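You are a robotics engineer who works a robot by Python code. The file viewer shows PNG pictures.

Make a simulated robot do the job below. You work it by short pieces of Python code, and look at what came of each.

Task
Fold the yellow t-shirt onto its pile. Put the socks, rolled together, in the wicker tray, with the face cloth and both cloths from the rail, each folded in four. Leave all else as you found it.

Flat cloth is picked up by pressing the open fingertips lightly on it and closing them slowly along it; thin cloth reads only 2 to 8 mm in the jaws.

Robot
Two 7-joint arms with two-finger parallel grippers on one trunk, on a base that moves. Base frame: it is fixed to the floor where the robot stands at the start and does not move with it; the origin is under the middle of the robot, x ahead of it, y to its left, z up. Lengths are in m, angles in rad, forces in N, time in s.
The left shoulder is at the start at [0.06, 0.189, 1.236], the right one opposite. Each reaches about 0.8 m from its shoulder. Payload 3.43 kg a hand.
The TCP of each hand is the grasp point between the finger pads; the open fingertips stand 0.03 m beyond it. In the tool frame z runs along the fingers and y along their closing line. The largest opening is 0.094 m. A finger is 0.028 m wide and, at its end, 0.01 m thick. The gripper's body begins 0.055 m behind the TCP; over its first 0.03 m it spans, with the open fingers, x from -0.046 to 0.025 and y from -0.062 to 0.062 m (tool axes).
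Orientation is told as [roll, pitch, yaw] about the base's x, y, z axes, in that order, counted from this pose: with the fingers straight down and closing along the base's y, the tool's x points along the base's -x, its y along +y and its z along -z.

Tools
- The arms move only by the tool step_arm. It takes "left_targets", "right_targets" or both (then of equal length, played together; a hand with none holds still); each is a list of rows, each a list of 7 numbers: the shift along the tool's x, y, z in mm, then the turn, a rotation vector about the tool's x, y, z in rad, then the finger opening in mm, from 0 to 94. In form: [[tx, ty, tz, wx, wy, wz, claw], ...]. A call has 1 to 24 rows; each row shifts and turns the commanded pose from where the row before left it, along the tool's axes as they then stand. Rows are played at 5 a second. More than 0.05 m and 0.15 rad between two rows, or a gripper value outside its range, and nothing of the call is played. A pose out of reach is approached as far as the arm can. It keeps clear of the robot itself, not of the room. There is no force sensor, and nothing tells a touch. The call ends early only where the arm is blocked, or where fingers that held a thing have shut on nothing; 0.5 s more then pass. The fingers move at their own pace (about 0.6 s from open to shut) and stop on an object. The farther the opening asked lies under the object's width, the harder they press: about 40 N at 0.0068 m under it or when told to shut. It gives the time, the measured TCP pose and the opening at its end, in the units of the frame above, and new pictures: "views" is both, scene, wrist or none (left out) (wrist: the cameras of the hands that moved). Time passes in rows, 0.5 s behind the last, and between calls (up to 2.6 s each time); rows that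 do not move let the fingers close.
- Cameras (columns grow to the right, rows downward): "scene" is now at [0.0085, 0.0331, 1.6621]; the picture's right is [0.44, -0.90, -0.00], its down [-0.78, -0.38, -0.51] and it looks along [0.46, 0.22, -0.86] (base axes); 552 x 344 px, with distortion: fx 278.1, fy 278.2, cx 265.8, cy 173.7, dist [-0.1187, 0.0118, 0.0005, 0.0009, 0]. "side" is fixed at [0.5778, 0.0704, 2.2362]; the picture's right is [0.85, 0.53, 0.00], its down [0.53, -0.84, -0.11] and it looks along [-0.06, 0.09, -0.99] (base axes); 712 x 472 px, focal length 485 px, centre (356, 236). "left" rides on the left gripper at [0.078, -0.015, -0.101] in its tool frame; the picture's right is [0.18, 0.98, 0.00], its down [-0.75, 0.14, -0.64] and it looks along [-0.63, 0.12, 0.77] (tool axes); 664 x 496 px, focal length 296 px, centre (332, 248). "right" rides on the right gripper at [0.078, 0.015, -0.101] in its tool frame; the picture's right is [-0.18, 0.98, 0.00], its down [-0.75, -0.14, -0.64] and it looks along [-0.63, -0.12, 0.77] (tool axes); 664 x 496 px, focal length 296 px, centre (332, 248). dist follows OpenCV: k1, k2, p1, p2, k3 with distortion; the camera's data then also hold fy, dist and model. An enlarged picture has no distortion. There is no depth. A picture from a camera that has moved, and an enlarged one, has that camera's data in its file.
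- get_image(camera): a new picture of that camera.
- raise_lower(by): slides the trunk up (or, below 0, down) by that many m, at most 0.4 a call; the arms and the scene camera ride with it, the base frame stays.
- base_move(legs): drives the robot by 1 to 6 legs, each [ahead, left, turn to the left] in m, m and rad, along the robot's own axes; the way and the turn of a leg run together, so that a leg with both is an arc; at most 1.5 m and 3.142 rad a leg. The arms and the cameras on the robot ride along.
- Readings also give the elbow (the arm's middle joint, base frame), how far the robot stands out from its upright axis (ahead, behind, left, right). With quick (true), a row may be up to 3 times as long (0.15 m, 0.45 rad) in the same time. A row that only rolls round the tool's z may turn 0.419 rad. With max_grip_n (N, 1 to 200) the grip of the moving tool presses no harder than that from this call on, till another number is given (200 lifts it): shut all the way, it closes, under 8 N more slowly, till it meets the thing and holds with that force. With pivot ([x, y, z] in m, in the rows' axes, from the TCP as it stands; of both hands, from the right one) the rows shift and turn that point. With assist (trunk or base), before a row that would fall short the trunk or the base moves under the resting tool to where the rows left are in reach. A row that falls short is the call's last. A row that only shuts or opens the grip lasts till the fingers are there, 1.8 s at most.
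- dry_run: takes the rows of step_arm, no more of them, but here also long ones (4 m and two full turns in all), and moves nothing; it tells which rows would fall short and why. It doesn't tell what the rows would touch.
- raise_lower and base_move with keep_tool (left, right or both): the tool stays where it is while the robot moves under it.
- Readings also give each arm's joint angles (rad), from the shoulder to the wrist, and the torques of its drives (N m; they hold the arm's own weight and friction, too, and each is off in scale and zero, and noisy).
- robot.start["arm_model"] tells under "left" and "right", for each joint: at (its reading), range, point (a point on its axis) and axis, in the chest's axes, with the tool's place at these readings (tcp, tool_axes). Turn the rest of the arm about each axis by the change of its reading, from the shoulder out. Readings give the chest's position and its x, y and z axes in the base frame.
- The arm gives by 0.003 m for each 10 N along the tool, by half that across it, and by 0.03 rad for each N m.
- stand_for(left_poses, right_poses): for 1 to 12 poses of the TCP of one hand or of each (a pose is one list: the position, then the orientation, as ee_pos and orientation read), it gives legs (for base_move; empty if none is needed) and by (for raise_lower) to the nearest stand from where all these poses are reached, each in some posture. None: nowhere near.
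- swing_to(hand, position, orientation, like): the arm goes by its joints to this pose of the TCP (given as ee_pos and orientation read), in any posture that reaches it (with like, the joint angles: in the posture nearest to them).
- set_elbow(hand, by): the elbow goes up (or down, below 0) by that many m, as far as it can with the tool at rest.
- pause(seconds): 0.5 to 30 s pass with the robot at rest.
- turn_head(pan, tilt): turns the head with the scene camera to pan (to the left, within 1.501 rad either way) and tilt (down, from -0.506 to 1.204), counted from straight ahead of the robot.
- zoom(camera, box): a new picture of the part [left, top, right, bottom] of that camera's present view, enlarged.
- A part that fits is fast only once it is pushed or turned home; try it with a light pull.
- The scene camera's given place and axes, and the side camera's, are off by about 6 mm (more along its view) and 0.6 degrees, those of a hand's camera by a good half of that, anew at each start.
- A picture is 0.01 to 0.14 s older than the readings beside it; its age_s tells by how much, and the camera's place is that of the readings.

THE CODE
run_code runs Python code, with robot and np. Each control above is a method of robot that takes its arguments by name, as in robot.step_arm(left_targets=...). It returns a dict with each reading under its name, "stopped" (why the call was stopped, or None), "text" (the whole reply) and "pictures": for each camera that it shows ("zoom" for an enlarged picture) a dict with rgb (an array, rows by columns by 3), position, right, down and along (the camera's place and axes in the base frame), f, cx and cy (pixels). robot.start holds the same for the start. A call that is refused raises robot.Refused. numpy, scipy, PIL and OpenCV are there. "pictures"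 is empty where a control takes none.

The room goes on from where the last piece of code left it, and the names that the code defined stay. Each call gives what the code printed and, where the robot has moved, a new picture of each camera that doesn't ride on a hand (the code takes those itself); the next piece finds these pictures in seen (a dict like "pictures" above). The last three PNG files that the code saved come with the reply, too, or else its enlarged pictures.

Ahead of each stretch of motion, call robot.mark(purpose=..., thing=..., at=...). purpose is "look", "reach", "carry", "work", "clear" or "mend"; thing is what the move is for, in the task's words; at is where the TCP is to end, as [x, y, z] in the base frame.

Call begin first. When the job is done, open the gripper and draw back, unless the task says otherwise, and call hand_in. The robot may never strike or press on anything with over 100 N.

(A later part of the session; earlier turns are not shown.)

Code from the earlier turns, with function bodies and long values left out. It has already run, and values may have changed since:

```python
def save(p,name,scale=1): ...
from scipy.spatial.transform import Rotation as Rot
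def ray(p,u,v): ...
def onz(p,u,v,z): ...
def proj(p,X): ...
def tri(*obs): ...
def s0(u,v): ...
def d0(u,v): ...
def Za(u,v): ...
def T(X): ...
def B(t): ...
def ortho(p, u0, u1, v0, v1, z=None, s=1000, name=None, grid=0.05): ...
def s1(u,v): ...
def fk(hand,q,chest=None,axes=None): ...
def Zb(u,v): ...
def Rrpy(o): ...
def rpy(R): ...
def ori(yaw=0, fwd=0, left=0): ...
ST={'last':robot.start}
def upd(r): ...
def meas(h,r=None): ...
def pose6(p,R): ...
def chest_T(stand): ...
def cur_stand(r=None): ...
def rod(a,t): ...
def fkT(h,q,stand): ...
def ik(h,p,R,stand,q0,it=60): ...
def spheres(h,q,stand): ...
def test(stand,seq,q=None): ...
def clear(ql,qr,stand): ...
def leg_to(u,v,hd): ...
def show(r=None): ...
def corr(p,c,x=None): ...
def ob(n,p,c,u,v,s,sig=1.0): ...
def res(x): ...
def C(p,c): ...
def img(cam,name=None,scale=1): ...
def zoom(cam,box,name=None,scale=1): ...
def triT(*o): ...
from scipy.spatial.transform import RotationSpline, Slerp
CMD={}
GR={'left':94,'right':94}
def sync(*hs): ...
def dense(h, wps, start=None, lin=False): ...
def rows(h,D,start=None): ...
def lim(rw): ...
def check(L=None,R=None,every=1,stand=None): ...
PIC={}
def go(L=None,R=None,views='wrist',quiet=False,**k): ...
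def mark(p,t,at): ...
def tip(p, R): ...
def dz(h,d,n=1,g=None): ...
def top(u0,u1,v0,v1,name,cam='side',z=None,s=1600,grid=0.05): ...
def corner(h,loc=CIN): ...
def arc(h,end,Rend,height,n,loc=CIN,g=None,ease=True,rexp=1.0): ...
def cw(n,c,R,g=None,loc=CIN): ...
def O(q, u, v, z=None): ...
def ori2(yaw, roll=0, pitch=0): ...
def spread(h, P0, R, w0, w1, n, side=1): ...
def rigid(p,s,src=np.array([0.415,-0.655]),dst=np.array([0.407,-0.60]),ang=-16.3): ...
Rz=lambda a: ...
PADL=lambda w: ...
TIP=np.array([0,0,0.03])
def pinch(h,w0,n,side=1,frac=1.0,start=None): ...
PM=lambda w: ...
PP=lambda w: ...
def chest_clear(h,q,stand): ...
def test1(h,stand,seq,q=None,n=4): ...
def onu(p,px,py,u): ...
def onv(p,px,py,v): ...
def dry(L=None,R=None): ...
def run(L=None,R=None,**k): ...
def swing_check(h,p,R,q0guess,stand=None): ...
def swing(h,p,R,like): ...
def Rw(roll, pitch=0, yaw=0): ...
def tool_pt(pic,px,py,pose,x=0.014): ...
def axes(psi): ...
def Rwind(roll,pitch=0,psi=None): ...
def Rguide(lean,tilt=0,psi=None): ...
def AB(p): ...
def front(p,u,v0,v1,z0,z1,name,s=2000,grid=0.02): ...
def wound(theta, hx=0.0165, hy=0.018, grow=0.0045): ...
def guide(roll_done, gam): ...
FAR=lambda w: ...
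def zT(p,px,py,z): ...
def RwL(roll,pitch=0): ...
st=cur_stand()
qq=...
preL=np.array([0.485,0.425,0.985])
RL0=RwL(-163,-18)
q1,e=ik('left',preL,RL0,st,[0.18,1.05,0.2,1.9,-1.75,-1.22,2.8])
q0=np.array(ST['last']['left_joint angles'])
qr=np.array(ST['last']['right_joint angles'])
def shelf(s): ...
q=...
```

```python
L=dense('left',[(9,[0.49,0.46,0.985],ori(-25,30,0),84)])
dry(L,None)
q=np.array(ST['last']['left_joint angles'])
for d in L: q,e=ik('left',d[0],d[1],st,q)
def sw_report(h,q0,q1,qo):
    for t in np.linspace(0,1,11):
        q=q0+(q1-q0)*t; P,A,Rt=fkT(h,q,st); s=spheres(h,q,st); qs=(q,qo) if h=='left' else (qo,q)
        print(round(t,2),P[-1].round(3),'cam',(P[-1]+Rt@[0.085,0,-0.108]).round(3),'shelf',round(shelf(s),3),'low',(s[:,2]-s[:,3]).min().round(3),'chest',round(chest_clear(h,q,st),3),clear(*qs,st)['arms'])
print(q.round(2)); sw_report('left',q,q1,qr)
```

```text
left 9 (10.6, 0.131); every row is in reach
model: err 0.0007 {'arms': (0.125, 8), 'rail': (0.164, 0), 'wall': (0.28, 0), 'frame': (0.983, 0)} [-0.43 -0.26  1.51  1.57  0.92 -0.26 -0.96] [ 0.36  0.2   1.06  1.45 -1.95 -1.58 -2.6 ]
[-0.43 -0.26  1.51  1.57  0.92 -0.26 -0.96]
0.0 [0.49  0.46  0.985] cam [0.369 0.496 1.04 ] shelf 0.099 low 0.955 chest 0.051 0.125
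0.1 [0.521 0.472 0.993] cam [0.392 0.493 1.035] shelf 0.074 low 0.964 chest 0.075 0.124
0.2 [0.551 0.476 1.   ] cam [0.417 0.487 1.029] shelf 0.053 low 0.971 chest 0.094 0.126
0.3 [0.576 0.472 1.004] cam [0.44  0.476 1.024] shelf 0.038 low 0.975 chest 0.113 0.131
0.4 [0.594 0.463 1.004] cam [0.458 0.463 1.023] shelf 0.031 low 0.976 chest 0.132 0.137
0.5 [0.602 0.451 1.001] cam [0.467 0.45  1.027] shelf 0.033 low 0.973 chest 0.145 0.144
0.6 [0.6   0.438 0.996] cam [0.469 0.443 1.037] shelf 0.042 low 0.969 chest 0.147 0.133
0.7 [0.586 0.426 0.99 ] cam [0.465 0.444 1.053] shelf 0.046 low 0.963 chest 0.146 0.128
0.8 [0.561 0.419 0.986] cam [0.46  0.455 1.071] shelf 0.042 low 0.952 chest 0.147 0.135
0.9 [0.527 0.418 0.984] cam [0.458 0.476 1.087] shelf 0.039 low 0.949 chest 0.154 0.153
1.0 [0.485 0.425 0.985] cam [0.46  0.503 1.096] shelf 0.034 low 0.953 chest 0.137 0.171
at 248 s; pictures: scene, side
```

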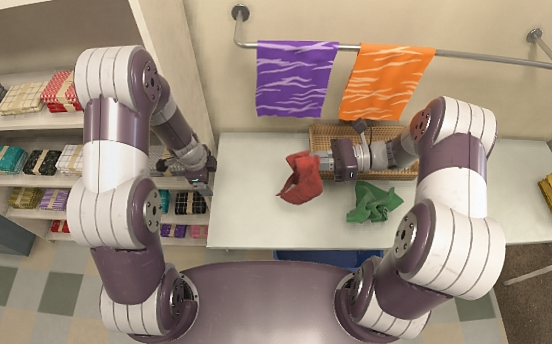

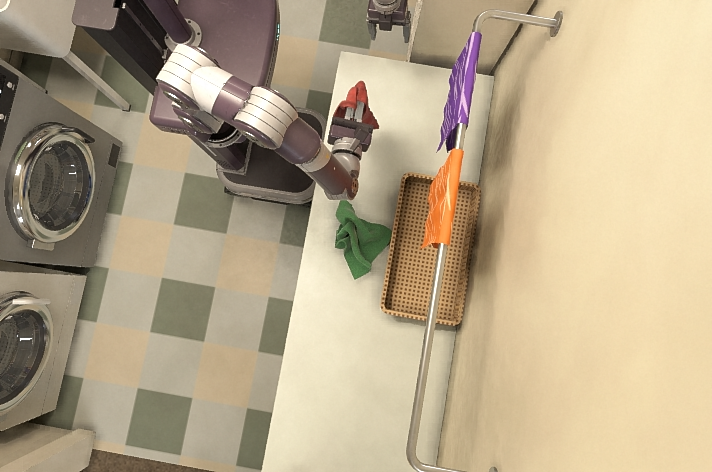

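```python
mark('mend','socks',preL)
L=dense('left',[(6,[0.48,0.445,0.99],ori(-45,8,-10),84)])
r=run(L,None)
q0=np.array(r['left_joint angles']); sw_report('left',q0,q1,qr)
m=min(shelf(spheres('left',q0+(q1-q0)*t,st)) for t in np.linspace(0,1,21)); print(m)
if m>0.02:
    r=swing('left',preL,RL0,q1)
    pl=img('left','a.png',1.4); zs=zoom('scene',[230,130,350,240],'c.png',1.6)
```

```text
left 6 (18.7, 0.133); every row is in reach
model: err 0.0001 {'arms': (0.116, 5), 'rail': (0.164, 0), 'wall': (0.28, 0), 'frame': (0.983, 0)} [-0.28  0.35  0.61  1.98  1.44  0.13 -1.94] [ 0.36  0.2   1.06  1.45 -1.95 -1.58 -2.6 ]
left at [0.48   0.4437 0.9895] err mm [ 0.  -1.3 -0.5] rot [0.004 0.001 0.   ] grip 0.0833 q [-0.288, 0.335, 0.634, 1.967, 1.398, 0.127, -1.888] tau [0.35, -11.18, -7.17, -2.14, -0.04, 0.24, 0.0]
t 250.0 chest z 1.2366
0.0 [0.479 0.444 0.991] cam [0.405 0.52  1.078] shelf 0.091 low 0.959 chest 0.091 0.114
0.1 [0.497 0.483 0.978] cam [0.407 0.533 1.07 ] shelf 0.057 low 0.946 chest 0.1 0.141
0.2 [0.524 0.514 0.97 ] cam [0.418 0.539 1.054] shelf 0.028 low 0.938 chest 0.115 0.162
0.3 [0.554 0.531 0.965] cam [0.435 0.538 1.033] shelf 0.007 low 0.934 chest 0.135 0.174
0.4 [0.583 0.533 0.963] cam [0.456 0.529 1.014] shelf -0.009 low 0.932 chest 0.154 0.187
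0.5 [0.605 0.521 0.961] cam [0.474 0.512 1.002] shelf -0.018 low 0.931 chest 0.168 0.202
0.6 [0.613 0.499 0.96 ] cam [0.482 0.49  1.003] shelf -0.012 low 0.931 chest 0.171 0.19
0.7 [0.604 0.471 0.961] cam [0.48  0.472 1.019] shelf 0.011 low 0.933 chest 0.166 0.168
0.8 [0.578 0.446 0.965] cam [0.469 0.468 1.045] shelf 0.027 low 0.937 chest 0.158 0.154
0.9 [0.537 0.429 0.972] cam [0.461 0.48  1.074] shelf 0.036 low 0.939 chest 0.157 0.159
1.0 [0.485 0.425 0.985] cam [0.46  0.503 1.096] shelf 0.034 low 0.953 chest 0.137 0.171
-0.0182672385757077
at 250 s; pictures: scene, side
```

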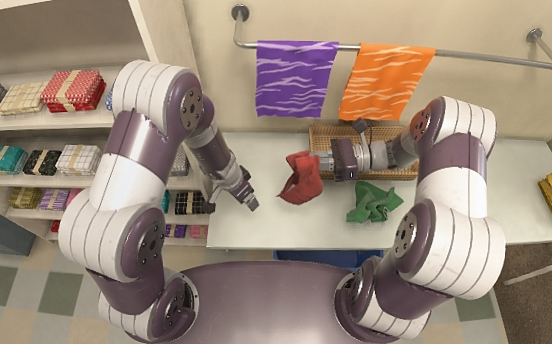

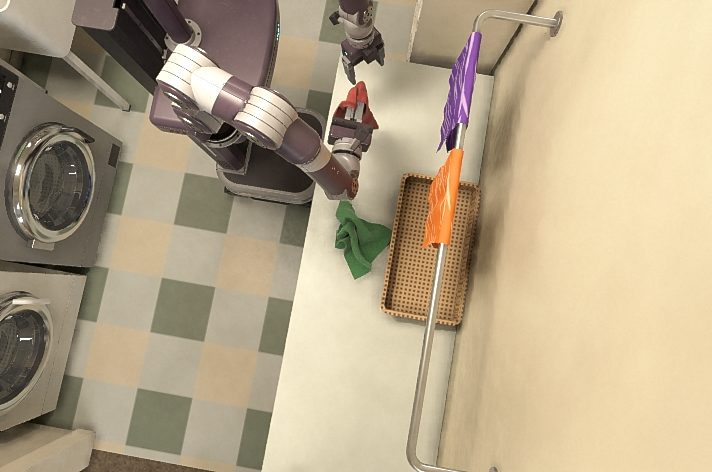

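```python
def minshelf(h,qa,qb): return min(shelf(spheres(h,qa+(qb-qa)*t,st)) for t in np.linspace(0,1,15))
for p in ([0.44,0.41,0.985],[0.42,0.41,0.985],[0.40,0.41,0.985]):
    for pit in (-18,-35):
        qq,e=ik('left',np.array(p),RwL(-163,pit),st,q1); print(p,pit,qq.round(2),round(e,4),round(minshelf('left',q0,qq),3),round(chest_clear('left',qq,st),3))
```

```text
[0.44, 0.41, 0.985] -18 [ 0.16  1.04  0.3   2.02 -1.66 -1.23  2.61] 0.0 0.013 0.087
[0.44, 0.41, 0.985] -35 [ 0.06  0.86  0.29  2.15 -1.53 -0.96  2.65] 0.0 0.036 0.086
[0.42, 0.41, 0.985] -18 [ 0.17  1.03  0.33  2.07 -1.65 -1.22  2.54] 0.0 0.026 0.067
[0.42, 0.41, 0.985] -35 [ 0.07  0.84  0.33  2.2  -1.49 -0.96  2.57] 0.0 0.047 0.066
[0.4, 0.41, 0.985] -18 [ 0.19  1.03  0.37  2.11 -1.64 -1.21  2.47] 0.0 0.038 0.047
[0.4, 0.41, 0.985] -35 [ 0.07  0.83  0.37  2.25 -1.44 -0.97  2.48] 0.0001 0.056 0.046
at 250 s; pictures: none, as the robot has not moved
```

```python
preL=np.array([0.445,0.412,0.995]); RL0=RwL(-168,-35)
q1,e=ik('left',preL,RL0,st,[0.06,0.86,0.29,2.15,-1.53,-0.96,2.7]); print(q1.round(2),minshelf('left',q0,q1))
mark('mend','socks',preL)
r=swing('left',preL,RL0,q1)
pl=img('left','a.png',1.4); zs=zoom('scene',[230,130,350,240],'c.png',1.6)
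```

```text
[ 0.07  0.84  0.26  2.17 -1.56 -0.96  2.78] 0.034079672138148
t 254.4 stopped None stand [0.1126 0.3704 0.0074 1.2415]
left [0.4453 0.4114 0.9942] z [-0.003 -0.818 -0.576] y [-0.978  0.124 -0.17 ] grip 0.0833 q [0.065, 0.691, 0.536, 1.997, -1.585, -0.955, 2.829] tau [0.3, -11.94, -5.85, -0.44, -0.14, -0.99, -0.04]
right [0.4907 0.2696 1.1451] z [ 0.001  0.99  -0.142] y [ 0.99  -0.021 -0.14 ] grip 0.0074 q [0.356, 0.215, 1.07, 1.442, -1.946, -1.576, -2.613] tau [-0.36, -9.48, -7.55, -2.09, 0.43, -1.14, 0.01]
at 255 s; pictures: scene, side, a.png, c.png
```

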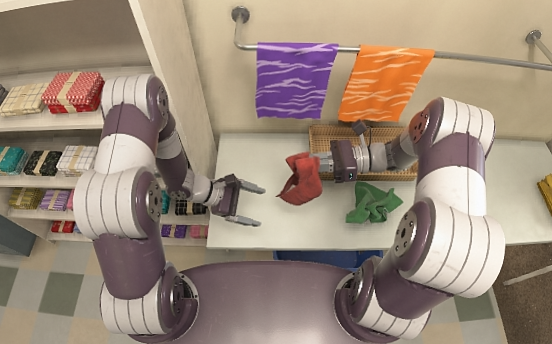

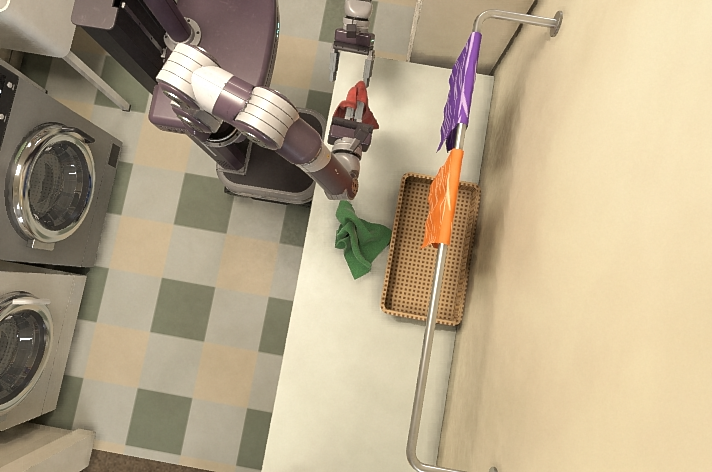

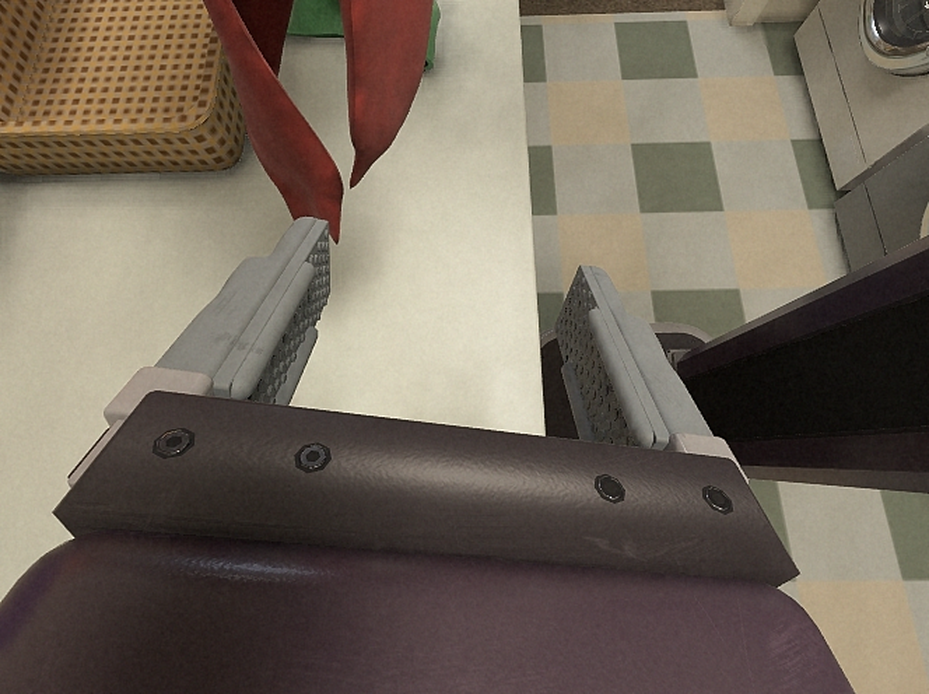

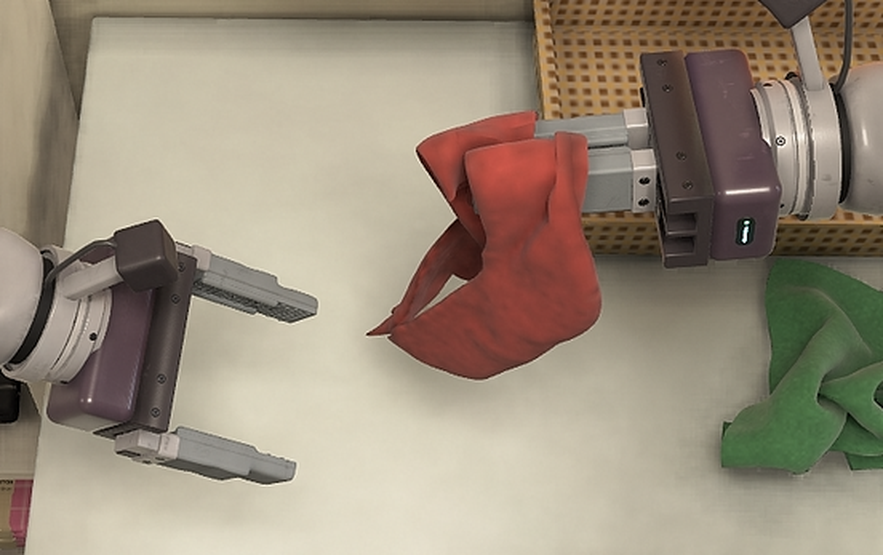

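```python
zl=zoom('left',[130,0,340,200],'a.png',1.4)
zs=zoom('scene',[265,160,325,215],'b.png',1.7)
print(zl['rgb'].shape,zs['rgb'].shape)
```

```text
(496, 664, 3) (347, 552, 3)
at 255 s; pictures: a.png, b.png
```

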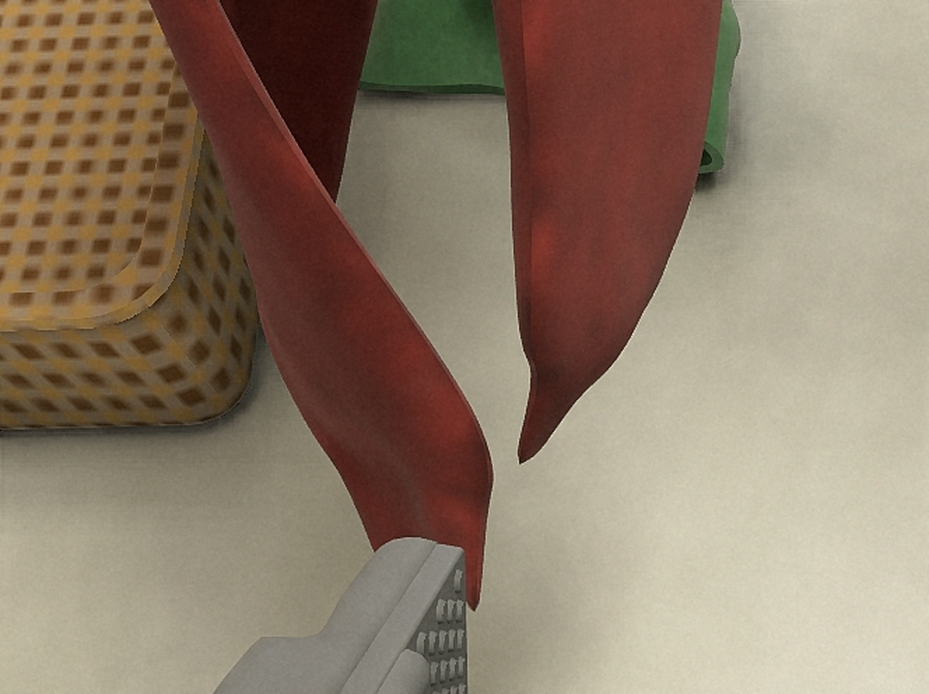

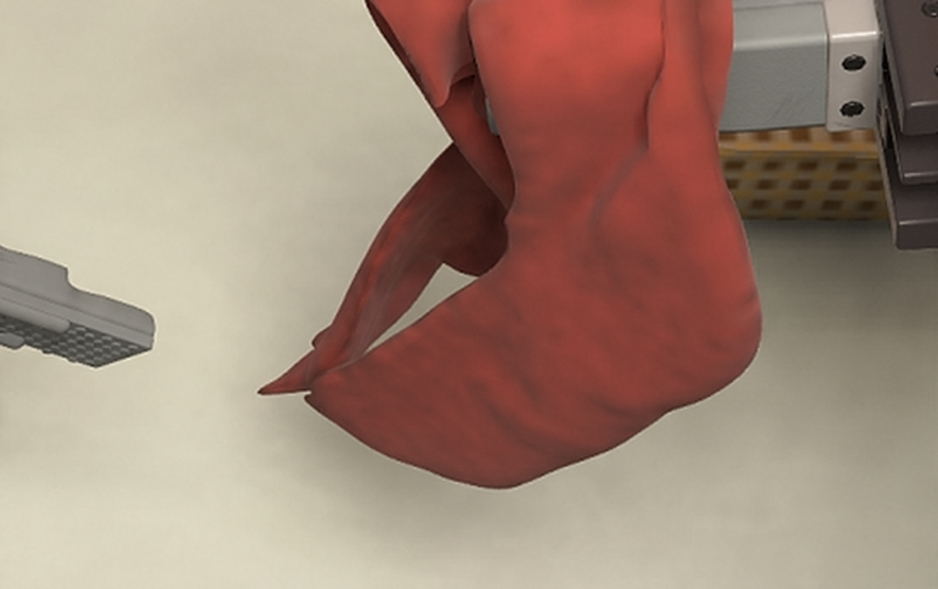

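```python
for n,a,b in [('A tip',(474,608),(259,393)),('A tip2',(385,560),(314,343)),('B tip',(521,462),(306,398)),('B shoulder',(527,355),(335,368)),('B mid instep',(505,100),(420,320)),('A shoulder',(492,470),(345,362)),('B sole',(700,180),(490,486))]:
    print(n,triT((zl,a[0]/1.4,a[1]/1.4),(zs,b[0]/1.7,b[1]/1.7)))
for u in (0.48,0.49,0.50):
    print(u,[onu(zs,x/1.7,y/1.7,u).round(3) for x,y in [(306,398),(335,368),(420,320),(500,270),(400,455),(490,486)]])
```

```text
A tip (array([0.5085, 0.3436, 0.9257]), [0.0002, 0.0002])
A tip2 (array([0.5311, 0.3268, 0.9164]), [0.0008, 0.0008])
B tip (array([0.4909, 0.3319, 0.9564]), [0.0004, 0.0004])
B shoulder (array([0.4868, 0.3256, 0.9769]), [0.0027, 0.0027])
B mid instep (array([0.4852, 0.3049, 1.0036]), [0.0043, 0.0043])
A shoulder (array([0.5051, 0.3209, 0.9426]), [0.0044, 0.0044])
B sole (array([0.4579, 0.2843, 0.9697]), [0.0007, 0.0007])
0.48 [array([0.48 , 0.333, 0.978]), array([0.48 , 0.326, 0.996]), array([0.48 , 0.306, 1.022]), array([0.48 , 0.288, 1.048]), array([0.48 , 0.305, 0.944]), array([0.48 , 0.279, 0.925])]
0.49 [array([0.49 , 0.332, 0.959]), array([0.49 , 0.325, 0.977]), array([0.49 , 0.304, 1.004]), array([0.49 , 0.286, 1.03 ]), array([0.49 , 0.304, 0.924]), array([0.49 , 0.276, 0.904])]
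0.5 [array([0.5  , 0.331, 0.94 ]), array([0.5  , 0.324, 0.958]), array([0.5  , 0.302, 0.986]), array([0.5  , 0.284, 1.013]), array([0.5  , 0.302, 0.904]), array([0.5  , 0.274, 0.884])]
at 255 s; pictures: none, as the robot has not moved
```

```python
RL1=RwL(-170,-30); GR['left']=83.3
cT=np.array([0.500,0.302,0.963])
mark('mend','socks',cT-RL1@TIP)
L=dense('left',[cw(3,cT-0.062*RL1[:,2]+[0.006,0,0],RL1,94,TIP),cw(3,cT+[0.007,0,0],RL1,94,TIP),cw(5,cT,RL1,0,TIP),(2,None,None,0)])
r=run(L,None,max_grip_n=200)
save(PIC['left'],'a.png',1.3); zs=zoom('scene',[245,140,335,225],'c.png',1.7)
```

```text
left 13 (31.4, 0.032); every row is in reach
model: err 0.0063 {'arms': (0.057, 7), 'rail': (0.15, 4), 'wall': (0.286, 5), 'frame': (0.983, 0)} [-0.17  1.22 -0.21  2.14 -1.41 -1.05  2.96] [ 0.36  0.22  1.07  1.44 -1.95 -1.58 -2.61]
left at [0.4998 0.3283 0.979 ] err mm [-0.2  0.3  1. ] rot [0.001 0.002 0.   ] grip 0.0071 q [-0.169, 1.054, 0.101, 1.983, -1.412, -1.045, 2.972] tau [-0.12, -14.01, -6.55, -0.96, -0.03, -1.07, 0.06]
t 258.2 chest z 1.2415
at 259 s; pictures: scene, side, a.png, c.png
```

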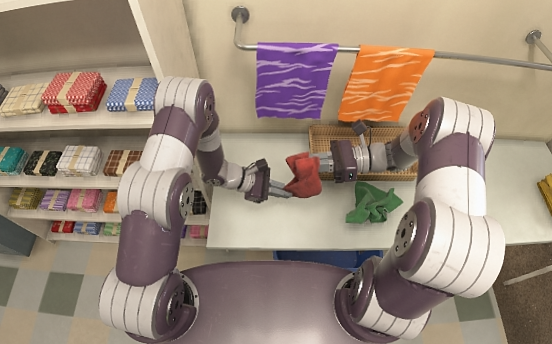

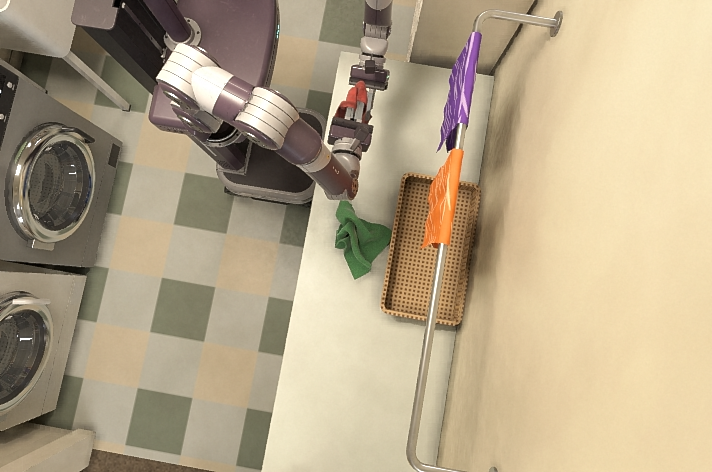

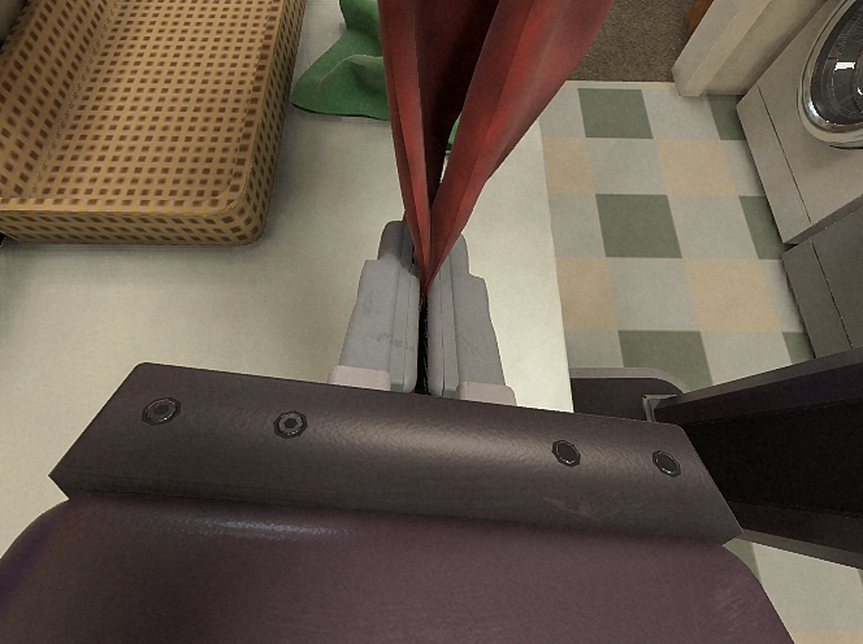

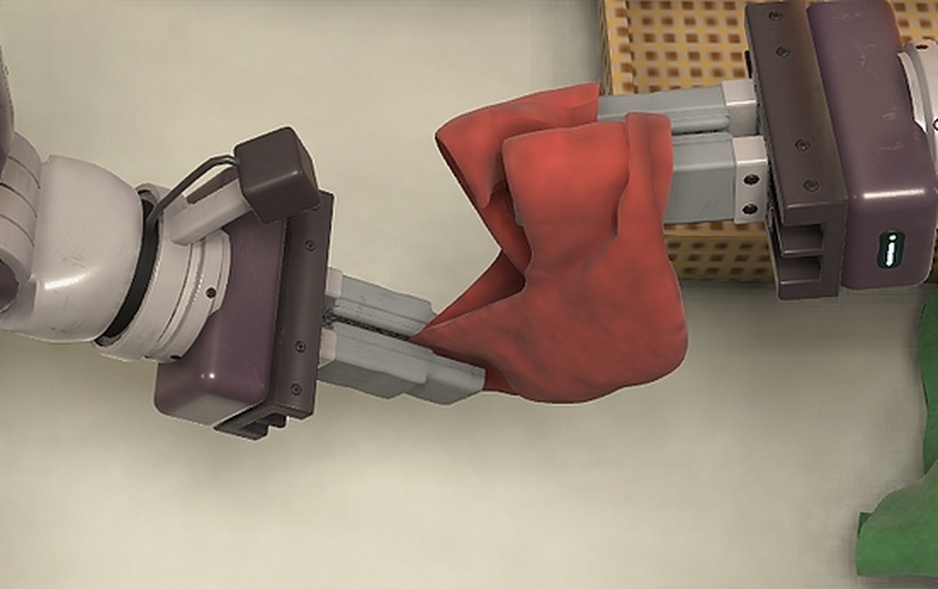

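```python
AXL=cT+np.array([0,0.02,0.0035])   # a point on the left's axis under the web
def guideR(theta_roll,gam,L0=0.177,r0=0.020):
    t=np.radians(theta_roll+gam); w=r0*t+0.5*0.005/(2*np.pi)*t*t*0.6; r=r0+0.005*t/(2*np.pi)*0.6
    k=min(1,(theta_roll+gam)/60.); g=np.radians(gam); ell=L0-w
    d=np.array([np.sin(g),np.cos(g)]); n=np.array([-np.cos(g),np.sin(g)])
    return ell*d+k*r*n, ell
print(corner('right',TIP)-AXL)
mark('work','socks',cT-RwL(0,-10)@TIP)
L=[];R=[]
RrA=CMD['right'][1]; slR=Slerp([0,1],Rot.from_matrix([RrA,Rwind(-174,2)]))
for i in range(1,5):
    t=i/4; roll=-170+22*t; Rl=RwL(roll,-30+20*t); L.append((cT-Rl@TIP,Rl,0.))
    xy,ell=guideR(roll+170+5*t,0); Rr=slR(t/3).as_matrix()
    c=np.array([AXL[0]+xy[0]*t-0.009*(1-t),0.30+0.012*t,AXL[2]+xy[1]-0.003*(1-t)]); R.append((c-Rr@TIP,Rr,0.))
pL2=L[-1][0]
for i in range(1,9):
    roll=-148+20*i; L.append((pL2,RwL(roll,-10),0.))
    xy,ell=guideR(roll+175,0.8*i); Rr=slR(min(1,(1+2*i/8)/3)).as_matrix()
    c=np.array([AXL[0]+xy[0],0.312+0.005*i/8,AXL[2]+xy[1]]); R.append((c-Rr@TIP,Rr,0.))
print([ (d[0]+d[1]@TIP).round(3) for d in R])
r=run(L,R)
save(PIC['left'],'a.png',1.2); zs=zoom('scene',[245,140,335,225],'c.png',1.7); zt=zoom('side',[335,60,405,140],'b.png',1.2)
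```

```text
[-0.0092 -0.023   0.1744]
[array([0.493, 0.303, 1.139]), array([0.493, 0.306, 1.137]), array([0.493, 0.309, 1.136]), array([0.491, 0.312, 1.134]), array([0.486, 0.313, 1.127]), array([0.484, 0.313, 1.12 ]), array([0.485, 0.314, 1.112]), array([0.487, 0.314, 1.105]), array([0.488, 0.315, 1.098]), array([0.489, 0.316, 1.09 ]), array([0.49 , 0.316, 1.083]), array([0.49 , 0.317, 1.075])]
left 12 (2.6, 0.349); right 12 (9.1, 0.015); every row is in reach
model: err 0.0002 {'arms': (0.066, 0), 'rail': (0.153, 0), 'wall': (0.292, 0), 'frame': (0.986, 0)} [-0.08  1.16  0.38  1.63 -1.49 -1.4  -0.24] [ 0.31  0.56  1.13  1.22 -1.86 -1.67 -2.82]
left at [0.4999 0.3317 0.9688] err mm [-0.1  0.1  0.6] rot [-0.001  0.     0.004] grip 0.007 q [-0.086, 1.121, 0.45, 1.599, -1.484, -1.4, -0.239] tau [-0.31, -14.53, -6.31, -0.65, 0.03, -1.13, -0.03]
right at [0.4911 0.2863 1.0739] err mm [ 0.6 -0.7 -0.1] rot [ 0.001 -0.003  0.   ] grip 0.0074 q [0.314, 0.555, 1.138, 1.222, -1.861, -1.674, -2.822] tau [-0.18, -11.17, -6.32, -1.12, 0.27, -1.13, 0.05]
t 261.6 chest z 1.2415
at 262 s; pictures: scene, side, a.png, c.png, b.png
```

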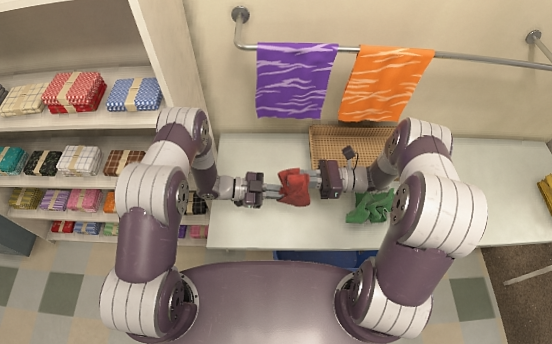

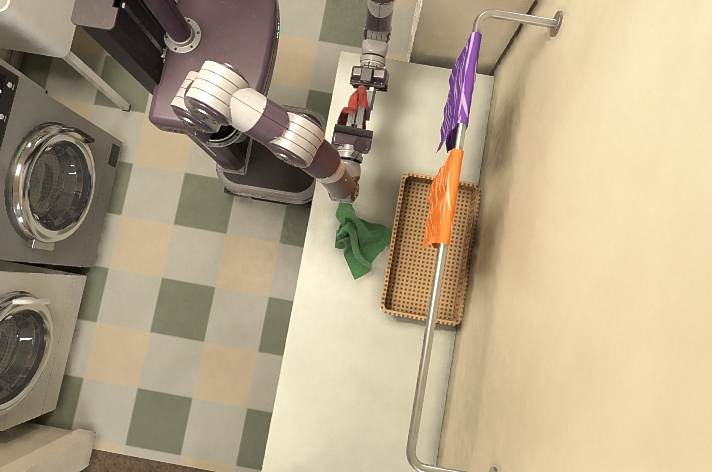

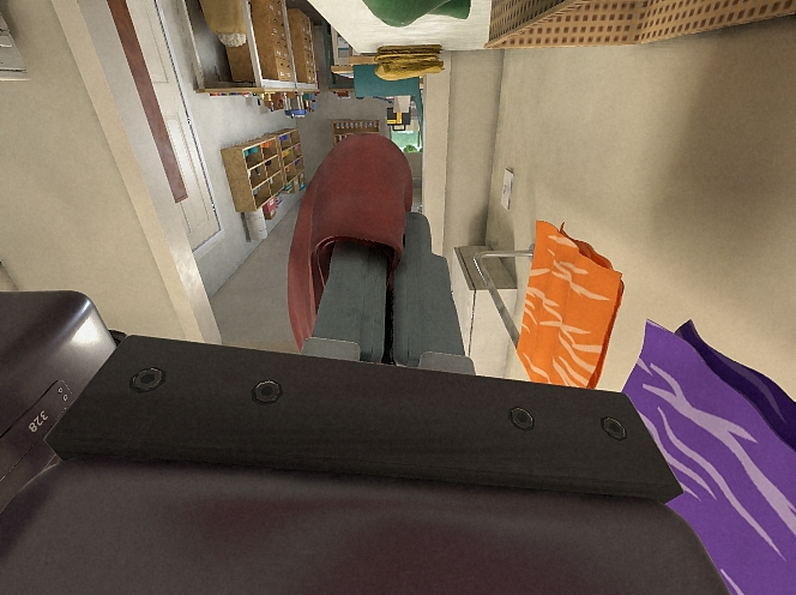

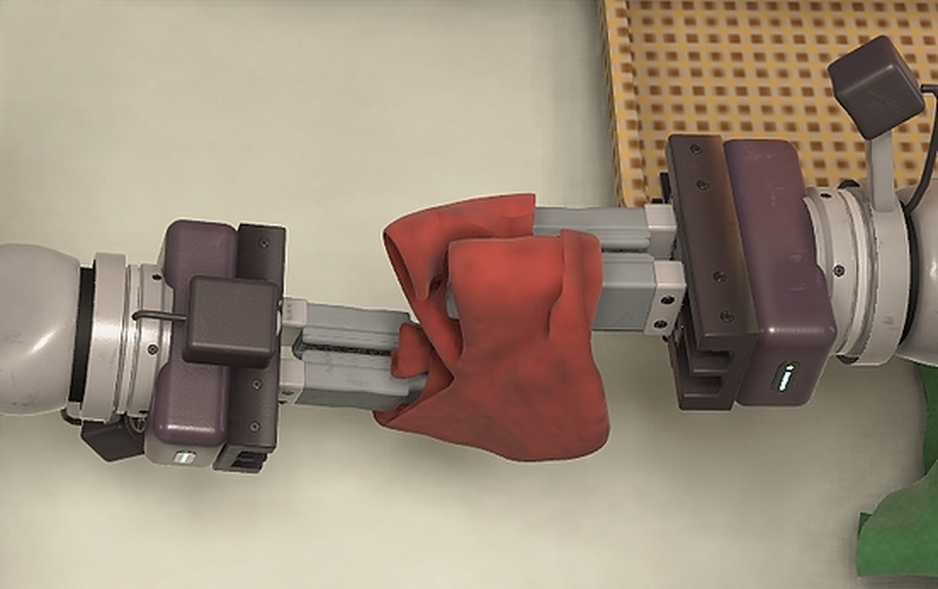

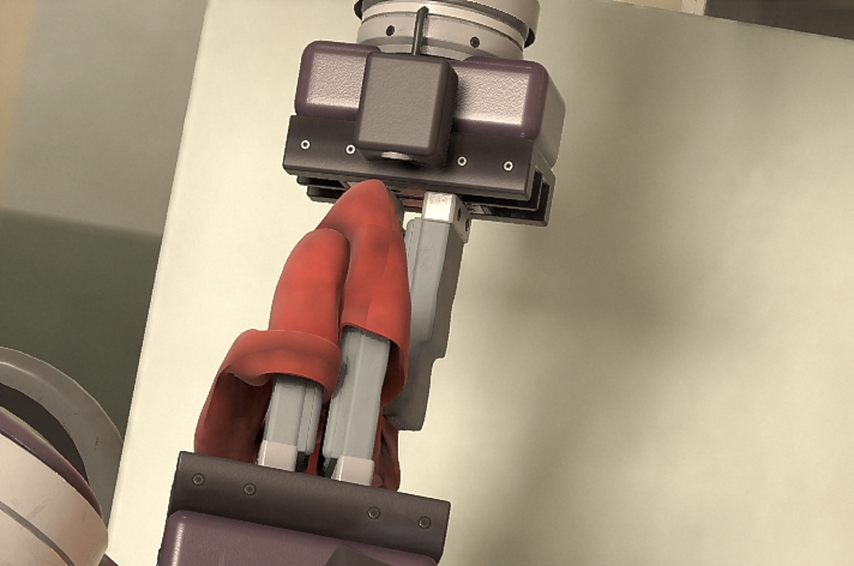

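```python
front(zs,0.473,0.22,0.40,0.92,1.12,'a.png',s=4000)
print(corner('left',TIP),corner('right',TIP))
```

```text
[0.5    0.3021 0.9636] [0.4911 0.3163 1.075 ]
at 262 s; pictures: a.png
```

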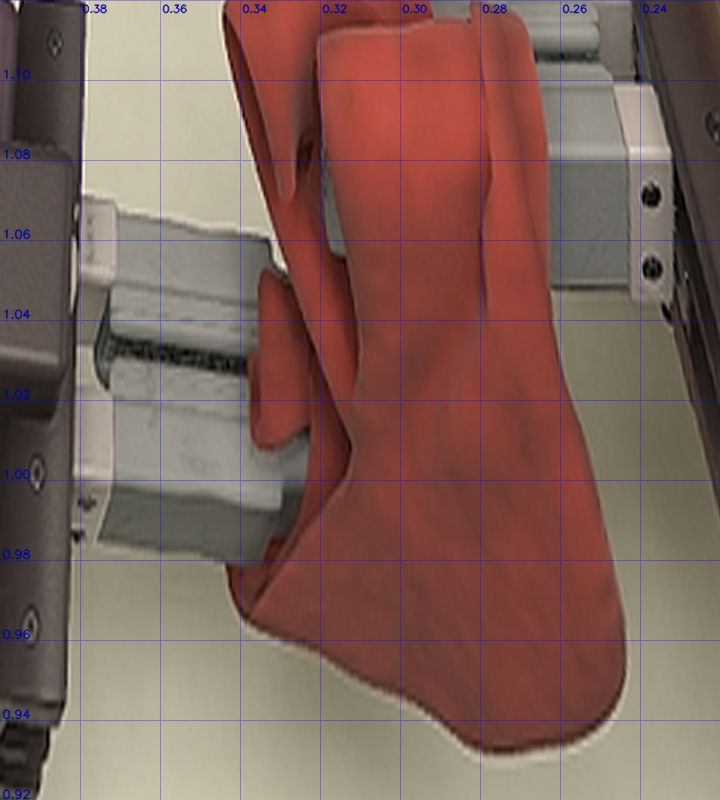

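```python
L=[];R=[]; n=9; rE=178; Rr0=CMD['right'][1]; slR=Slerp([0,1],Rot.from_matrix([Rr0,Rwind(-150,6)]))
for i in range(1,n+1):
    t=i/n; roll=12+(rE-12)*t; L.append((pL2,RwL(roll,-10),0.))
    xy,ell=guideR(roll+175,6.4+22*t**1.5,L0=0.177+0.008*min(1,i/1.5)); Rr=slR(t).as_matrix()
    c=np.array([AXL[0]+xy[0],0.317+0.010*min(1,i/1.5),AXL[2]+xy[1]]); R.append((c-Rr@TIP,Rr,0.))
print([ (d[0]+d[1]@TIP).round(3) for d in R])
r=run(L,R)
save(PIC['left'],'a.png',1.2); zs=zoom('scene',[245,145,335,230],'c.png',1.7); save(PIC['right'],'b.png',1.2)
```

```text
[array([0.492, 0.324, 1.073]), array([0.493, 0.327, 1.069]), array([0.495, 0.327, 1.061]), array([0.497, 0.327, 1.053]), array([0.499, 0.327, 1.046]), array([0.5  , 0.327, 1.038]), array([0.5  , 0.327, 1.03 ]), array([0.5  , 0.327, 1.022]), array([0.499, 0.327, 1.014])]
left 9 (0.0, 0.322); right 9 (8.2, 0.047); every row is in reach
model: err 0.0002 {'arms': (0.007, 8), 'rail': (0.169, 0), 'wall': (0.252, 4), 'frame': (1.001, 7)} [-0.08  0.85  1.02  1.14 -1.52 -1.39 -2.97] [ 0.27  0.91  1.02  1.05 -1.82 -1.71 -2.47]
left at [0.5    0.3318 0.969 ] err mm [0.  0.3 0.8] rot [-0.002  0.001  0.003] grip 0.007 q [-0.086, 0.929, 0.838, 1.307, -1.501, -1.393, -3.037] tau [-0.47, -13.52, -6.1, -0.77, -0.34, -1.04, -0.05]
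right at [0.4992 0.2969 1.0112] err mm [-0.  -0.3  0.5] rot [ 0.001  0.002 -0.001] grip 0.0073 q [0.274, 0.904, 1.026, 1.056, -1.819, -1.716, -2.468] tau [0.28, -12.81, -5.88, -1.18, 0.48, -1.19, -0.04]
t 267.3 chest z 1.2422
at 267 s; pictures: scene, side, a.png, c.png, b.png
```

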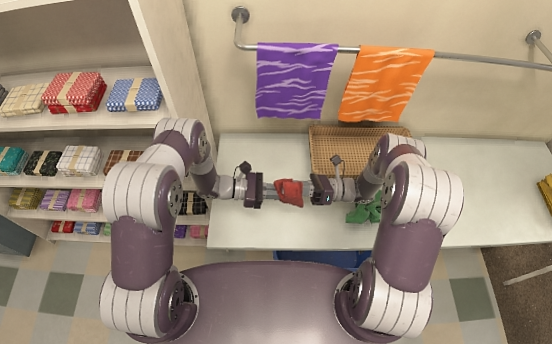

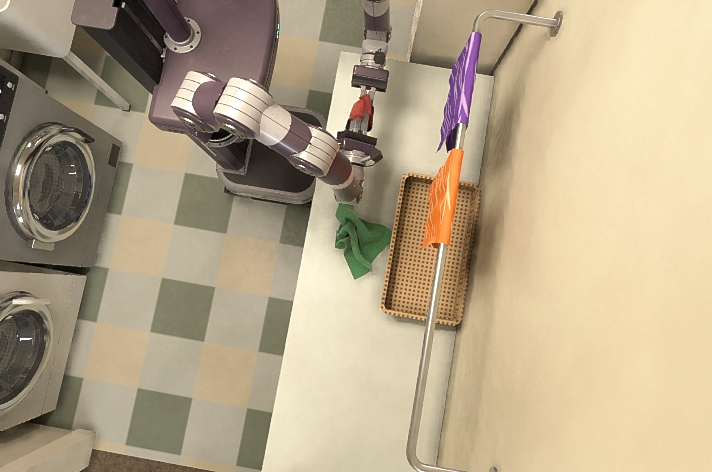

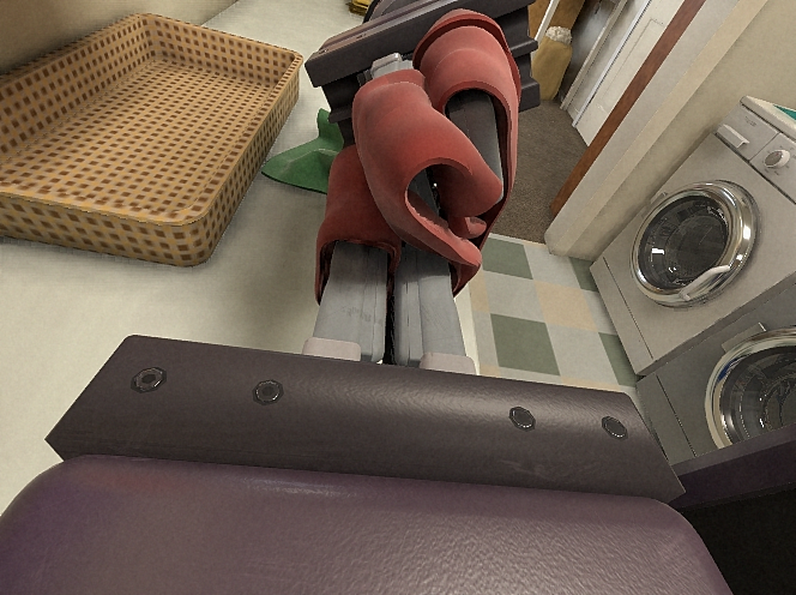

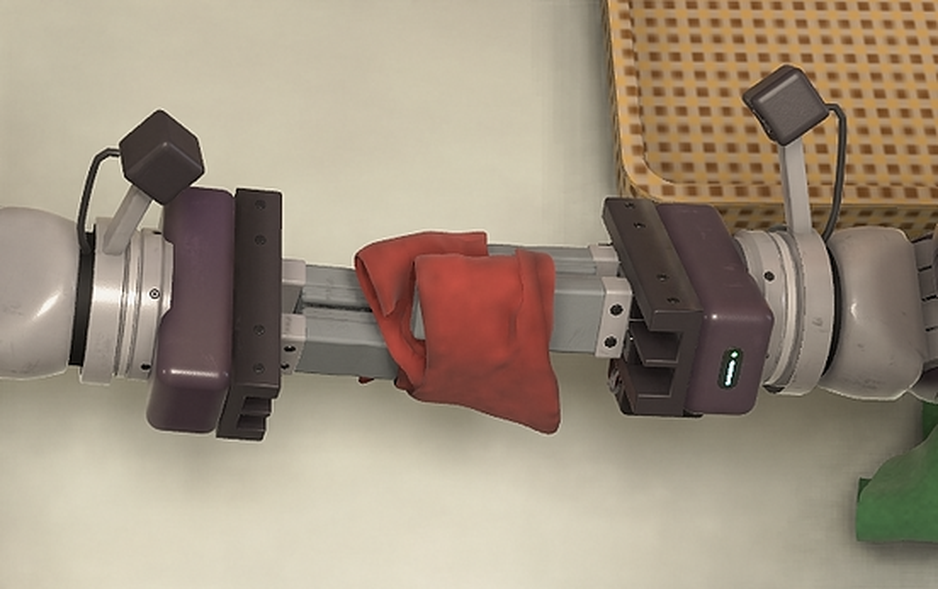

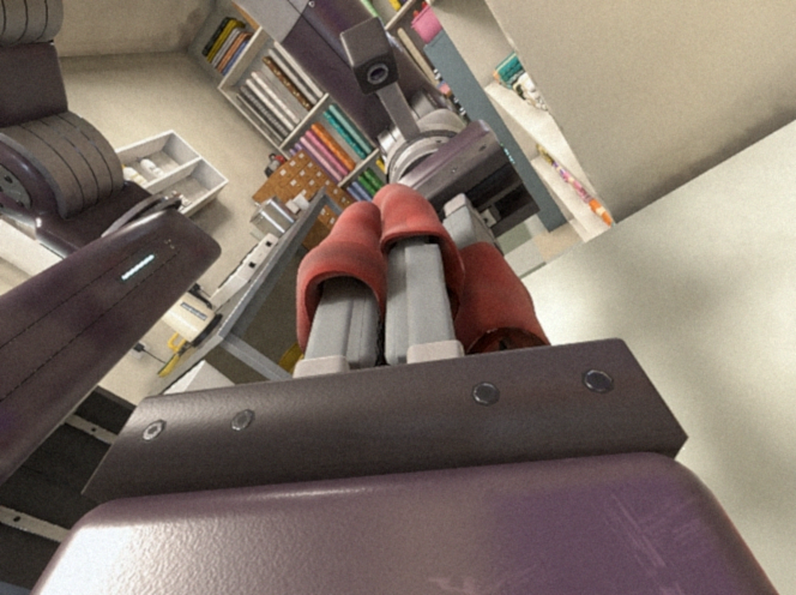

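```python
mark('work','socks',[0.545,0.297,0.995])
R=dense('right',[cw(1,[0.500,0.327,1.013],Rwind(-149,6),16,TIP),cw(2,[0.515,0.327,1.017],Rwind(-137,6),22,TIP),cw(3,[0.543,0.326,1.008],Rwind(-116,6),24,TIP)],lin=True)
r=run(None,R); print(r['left_joint torques'])
img('left','a.png',1.2); zs=zoom('scene',[245,145,335,230],'c.png',1.7); save(PIC['right'],'b.png',1.2)
```

```text
right 6 (9.8, 0.122); every row is in reach
model: err 0.0001 {'arms': (0.004, 0), 'rail': (0.189, 0), 'wall': (0.212, 5), 'frame': (1.0, 3)} [-0.09  0.93  0.84  1.31 -1.5  -1.39 -3.04] [ 0.24  1.07  0.81  1.   -1.77 -1.73 -1.78]
right at [0.5442 0.2953 1.0043] err mm [ 1.2 -0.9 -0.6] rot [-0.001  0.002  0.003] grip 0.0242 q [0.246, 1.068, 0.815, 1.004, -1.78, -1.731, -1.773] tau [-0.33, -13.68, -5.89, -1.33, 0.38, -1.08, -0.04]
t 269.1 chest z 1.2422
[-0.22, -13.41, -6.55, -1.32, 0.03, -1.24, -0.01]
at 269 s; pictures: scene, side, a.png, c.png, b.png
```

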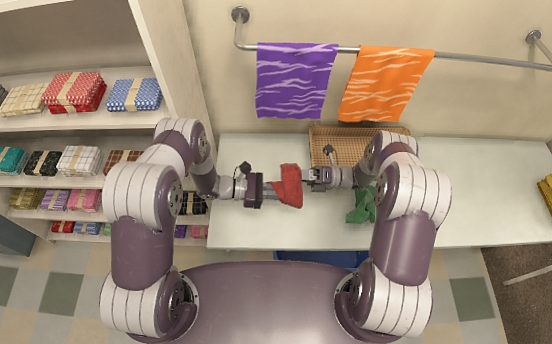

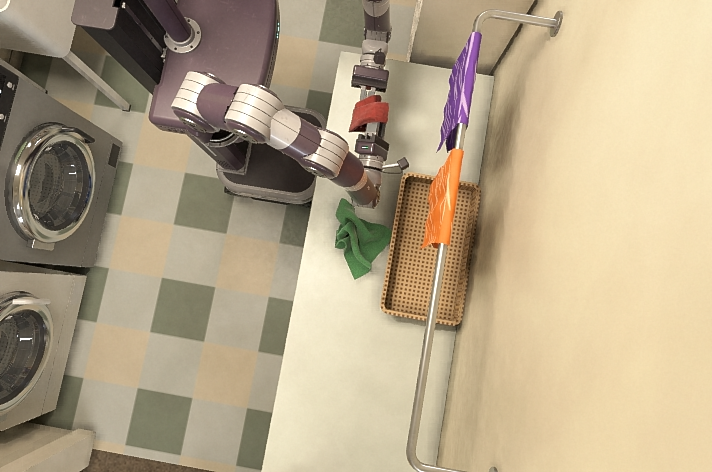

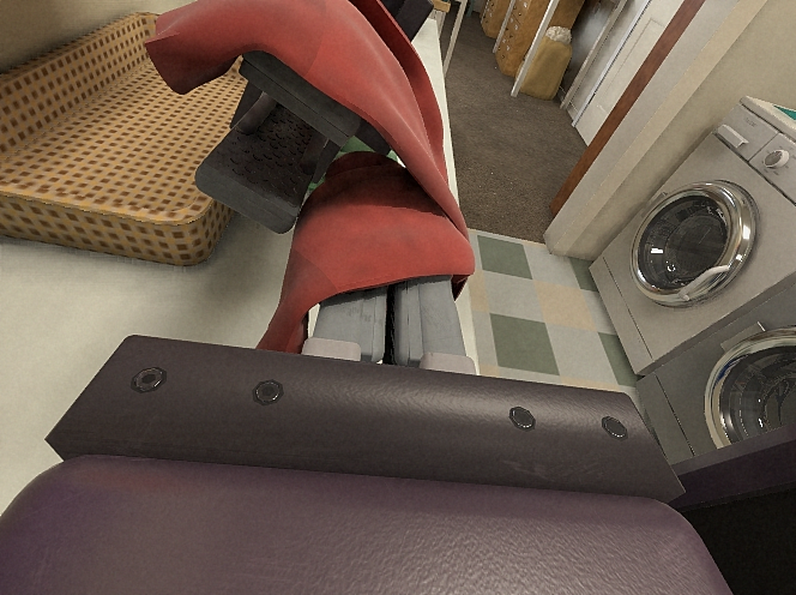

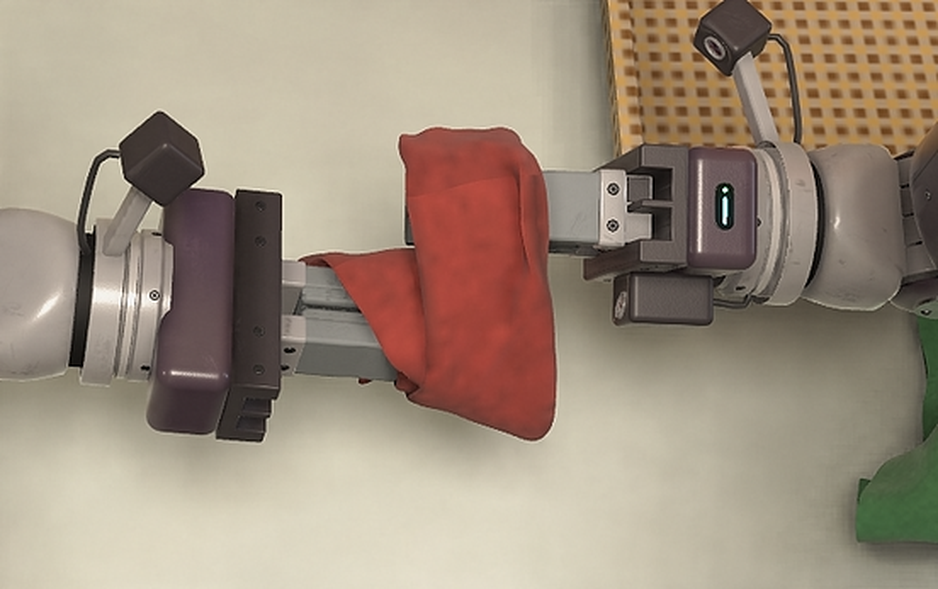

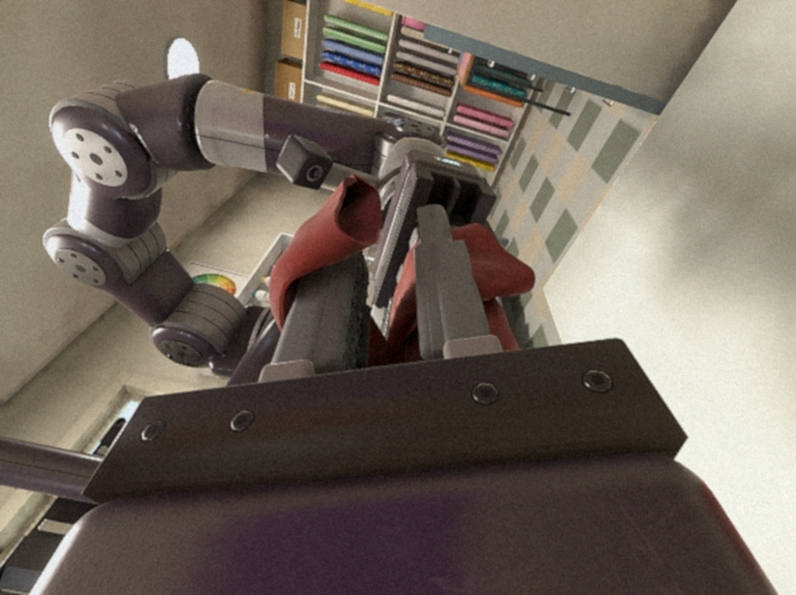

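```python
R=dense('right',[cw(3,[0.565,0.329,0.978],Rwind(-108,5),20,TIP),cw(4,[0.615,0.327,0.955],Rwind(-104,2),20,TIP),cw(3,[0.615,0.255,0.965],Rwind(-104,-8),40,TIP)])
r=run(None,R)
img('left','a.png',1.2); zs=zoom('scene',[245,145,335,230],'c.png',1.7); save(PIC['right'],'b.png',1.2)
```

```text
right 10 (34.4, 0.058); every row is in reach
model: err 0.0002 {'arms': (0.018, 0), 'rail': (0.174, 9), 'wall': (0.137, 6), 'frame': (0.93, 9)} [-0.09  0.93  0.84  1.31 -1.5  -1.39 -3.04] [ 0.35  1.31  0.53  0.75 -1.94 -1.63 -1.29]
right at [0.6157 0.2247 0.9684] err mm [ 0.7 -0.6 -0.8] rot [ 0.004  0.005 -0.005] grip 0.0398 q [0.356, 1.274, 0.539, 0.775, -1.936, -1.63, -1.297] tau [-0.63, -14.83, -7.66, -2.91, 0.54, -1.11, -0.03]
t 274.6 chest z 1.2357
at 275 s; pictures: scene, side, a.png, c.png, b.png
```

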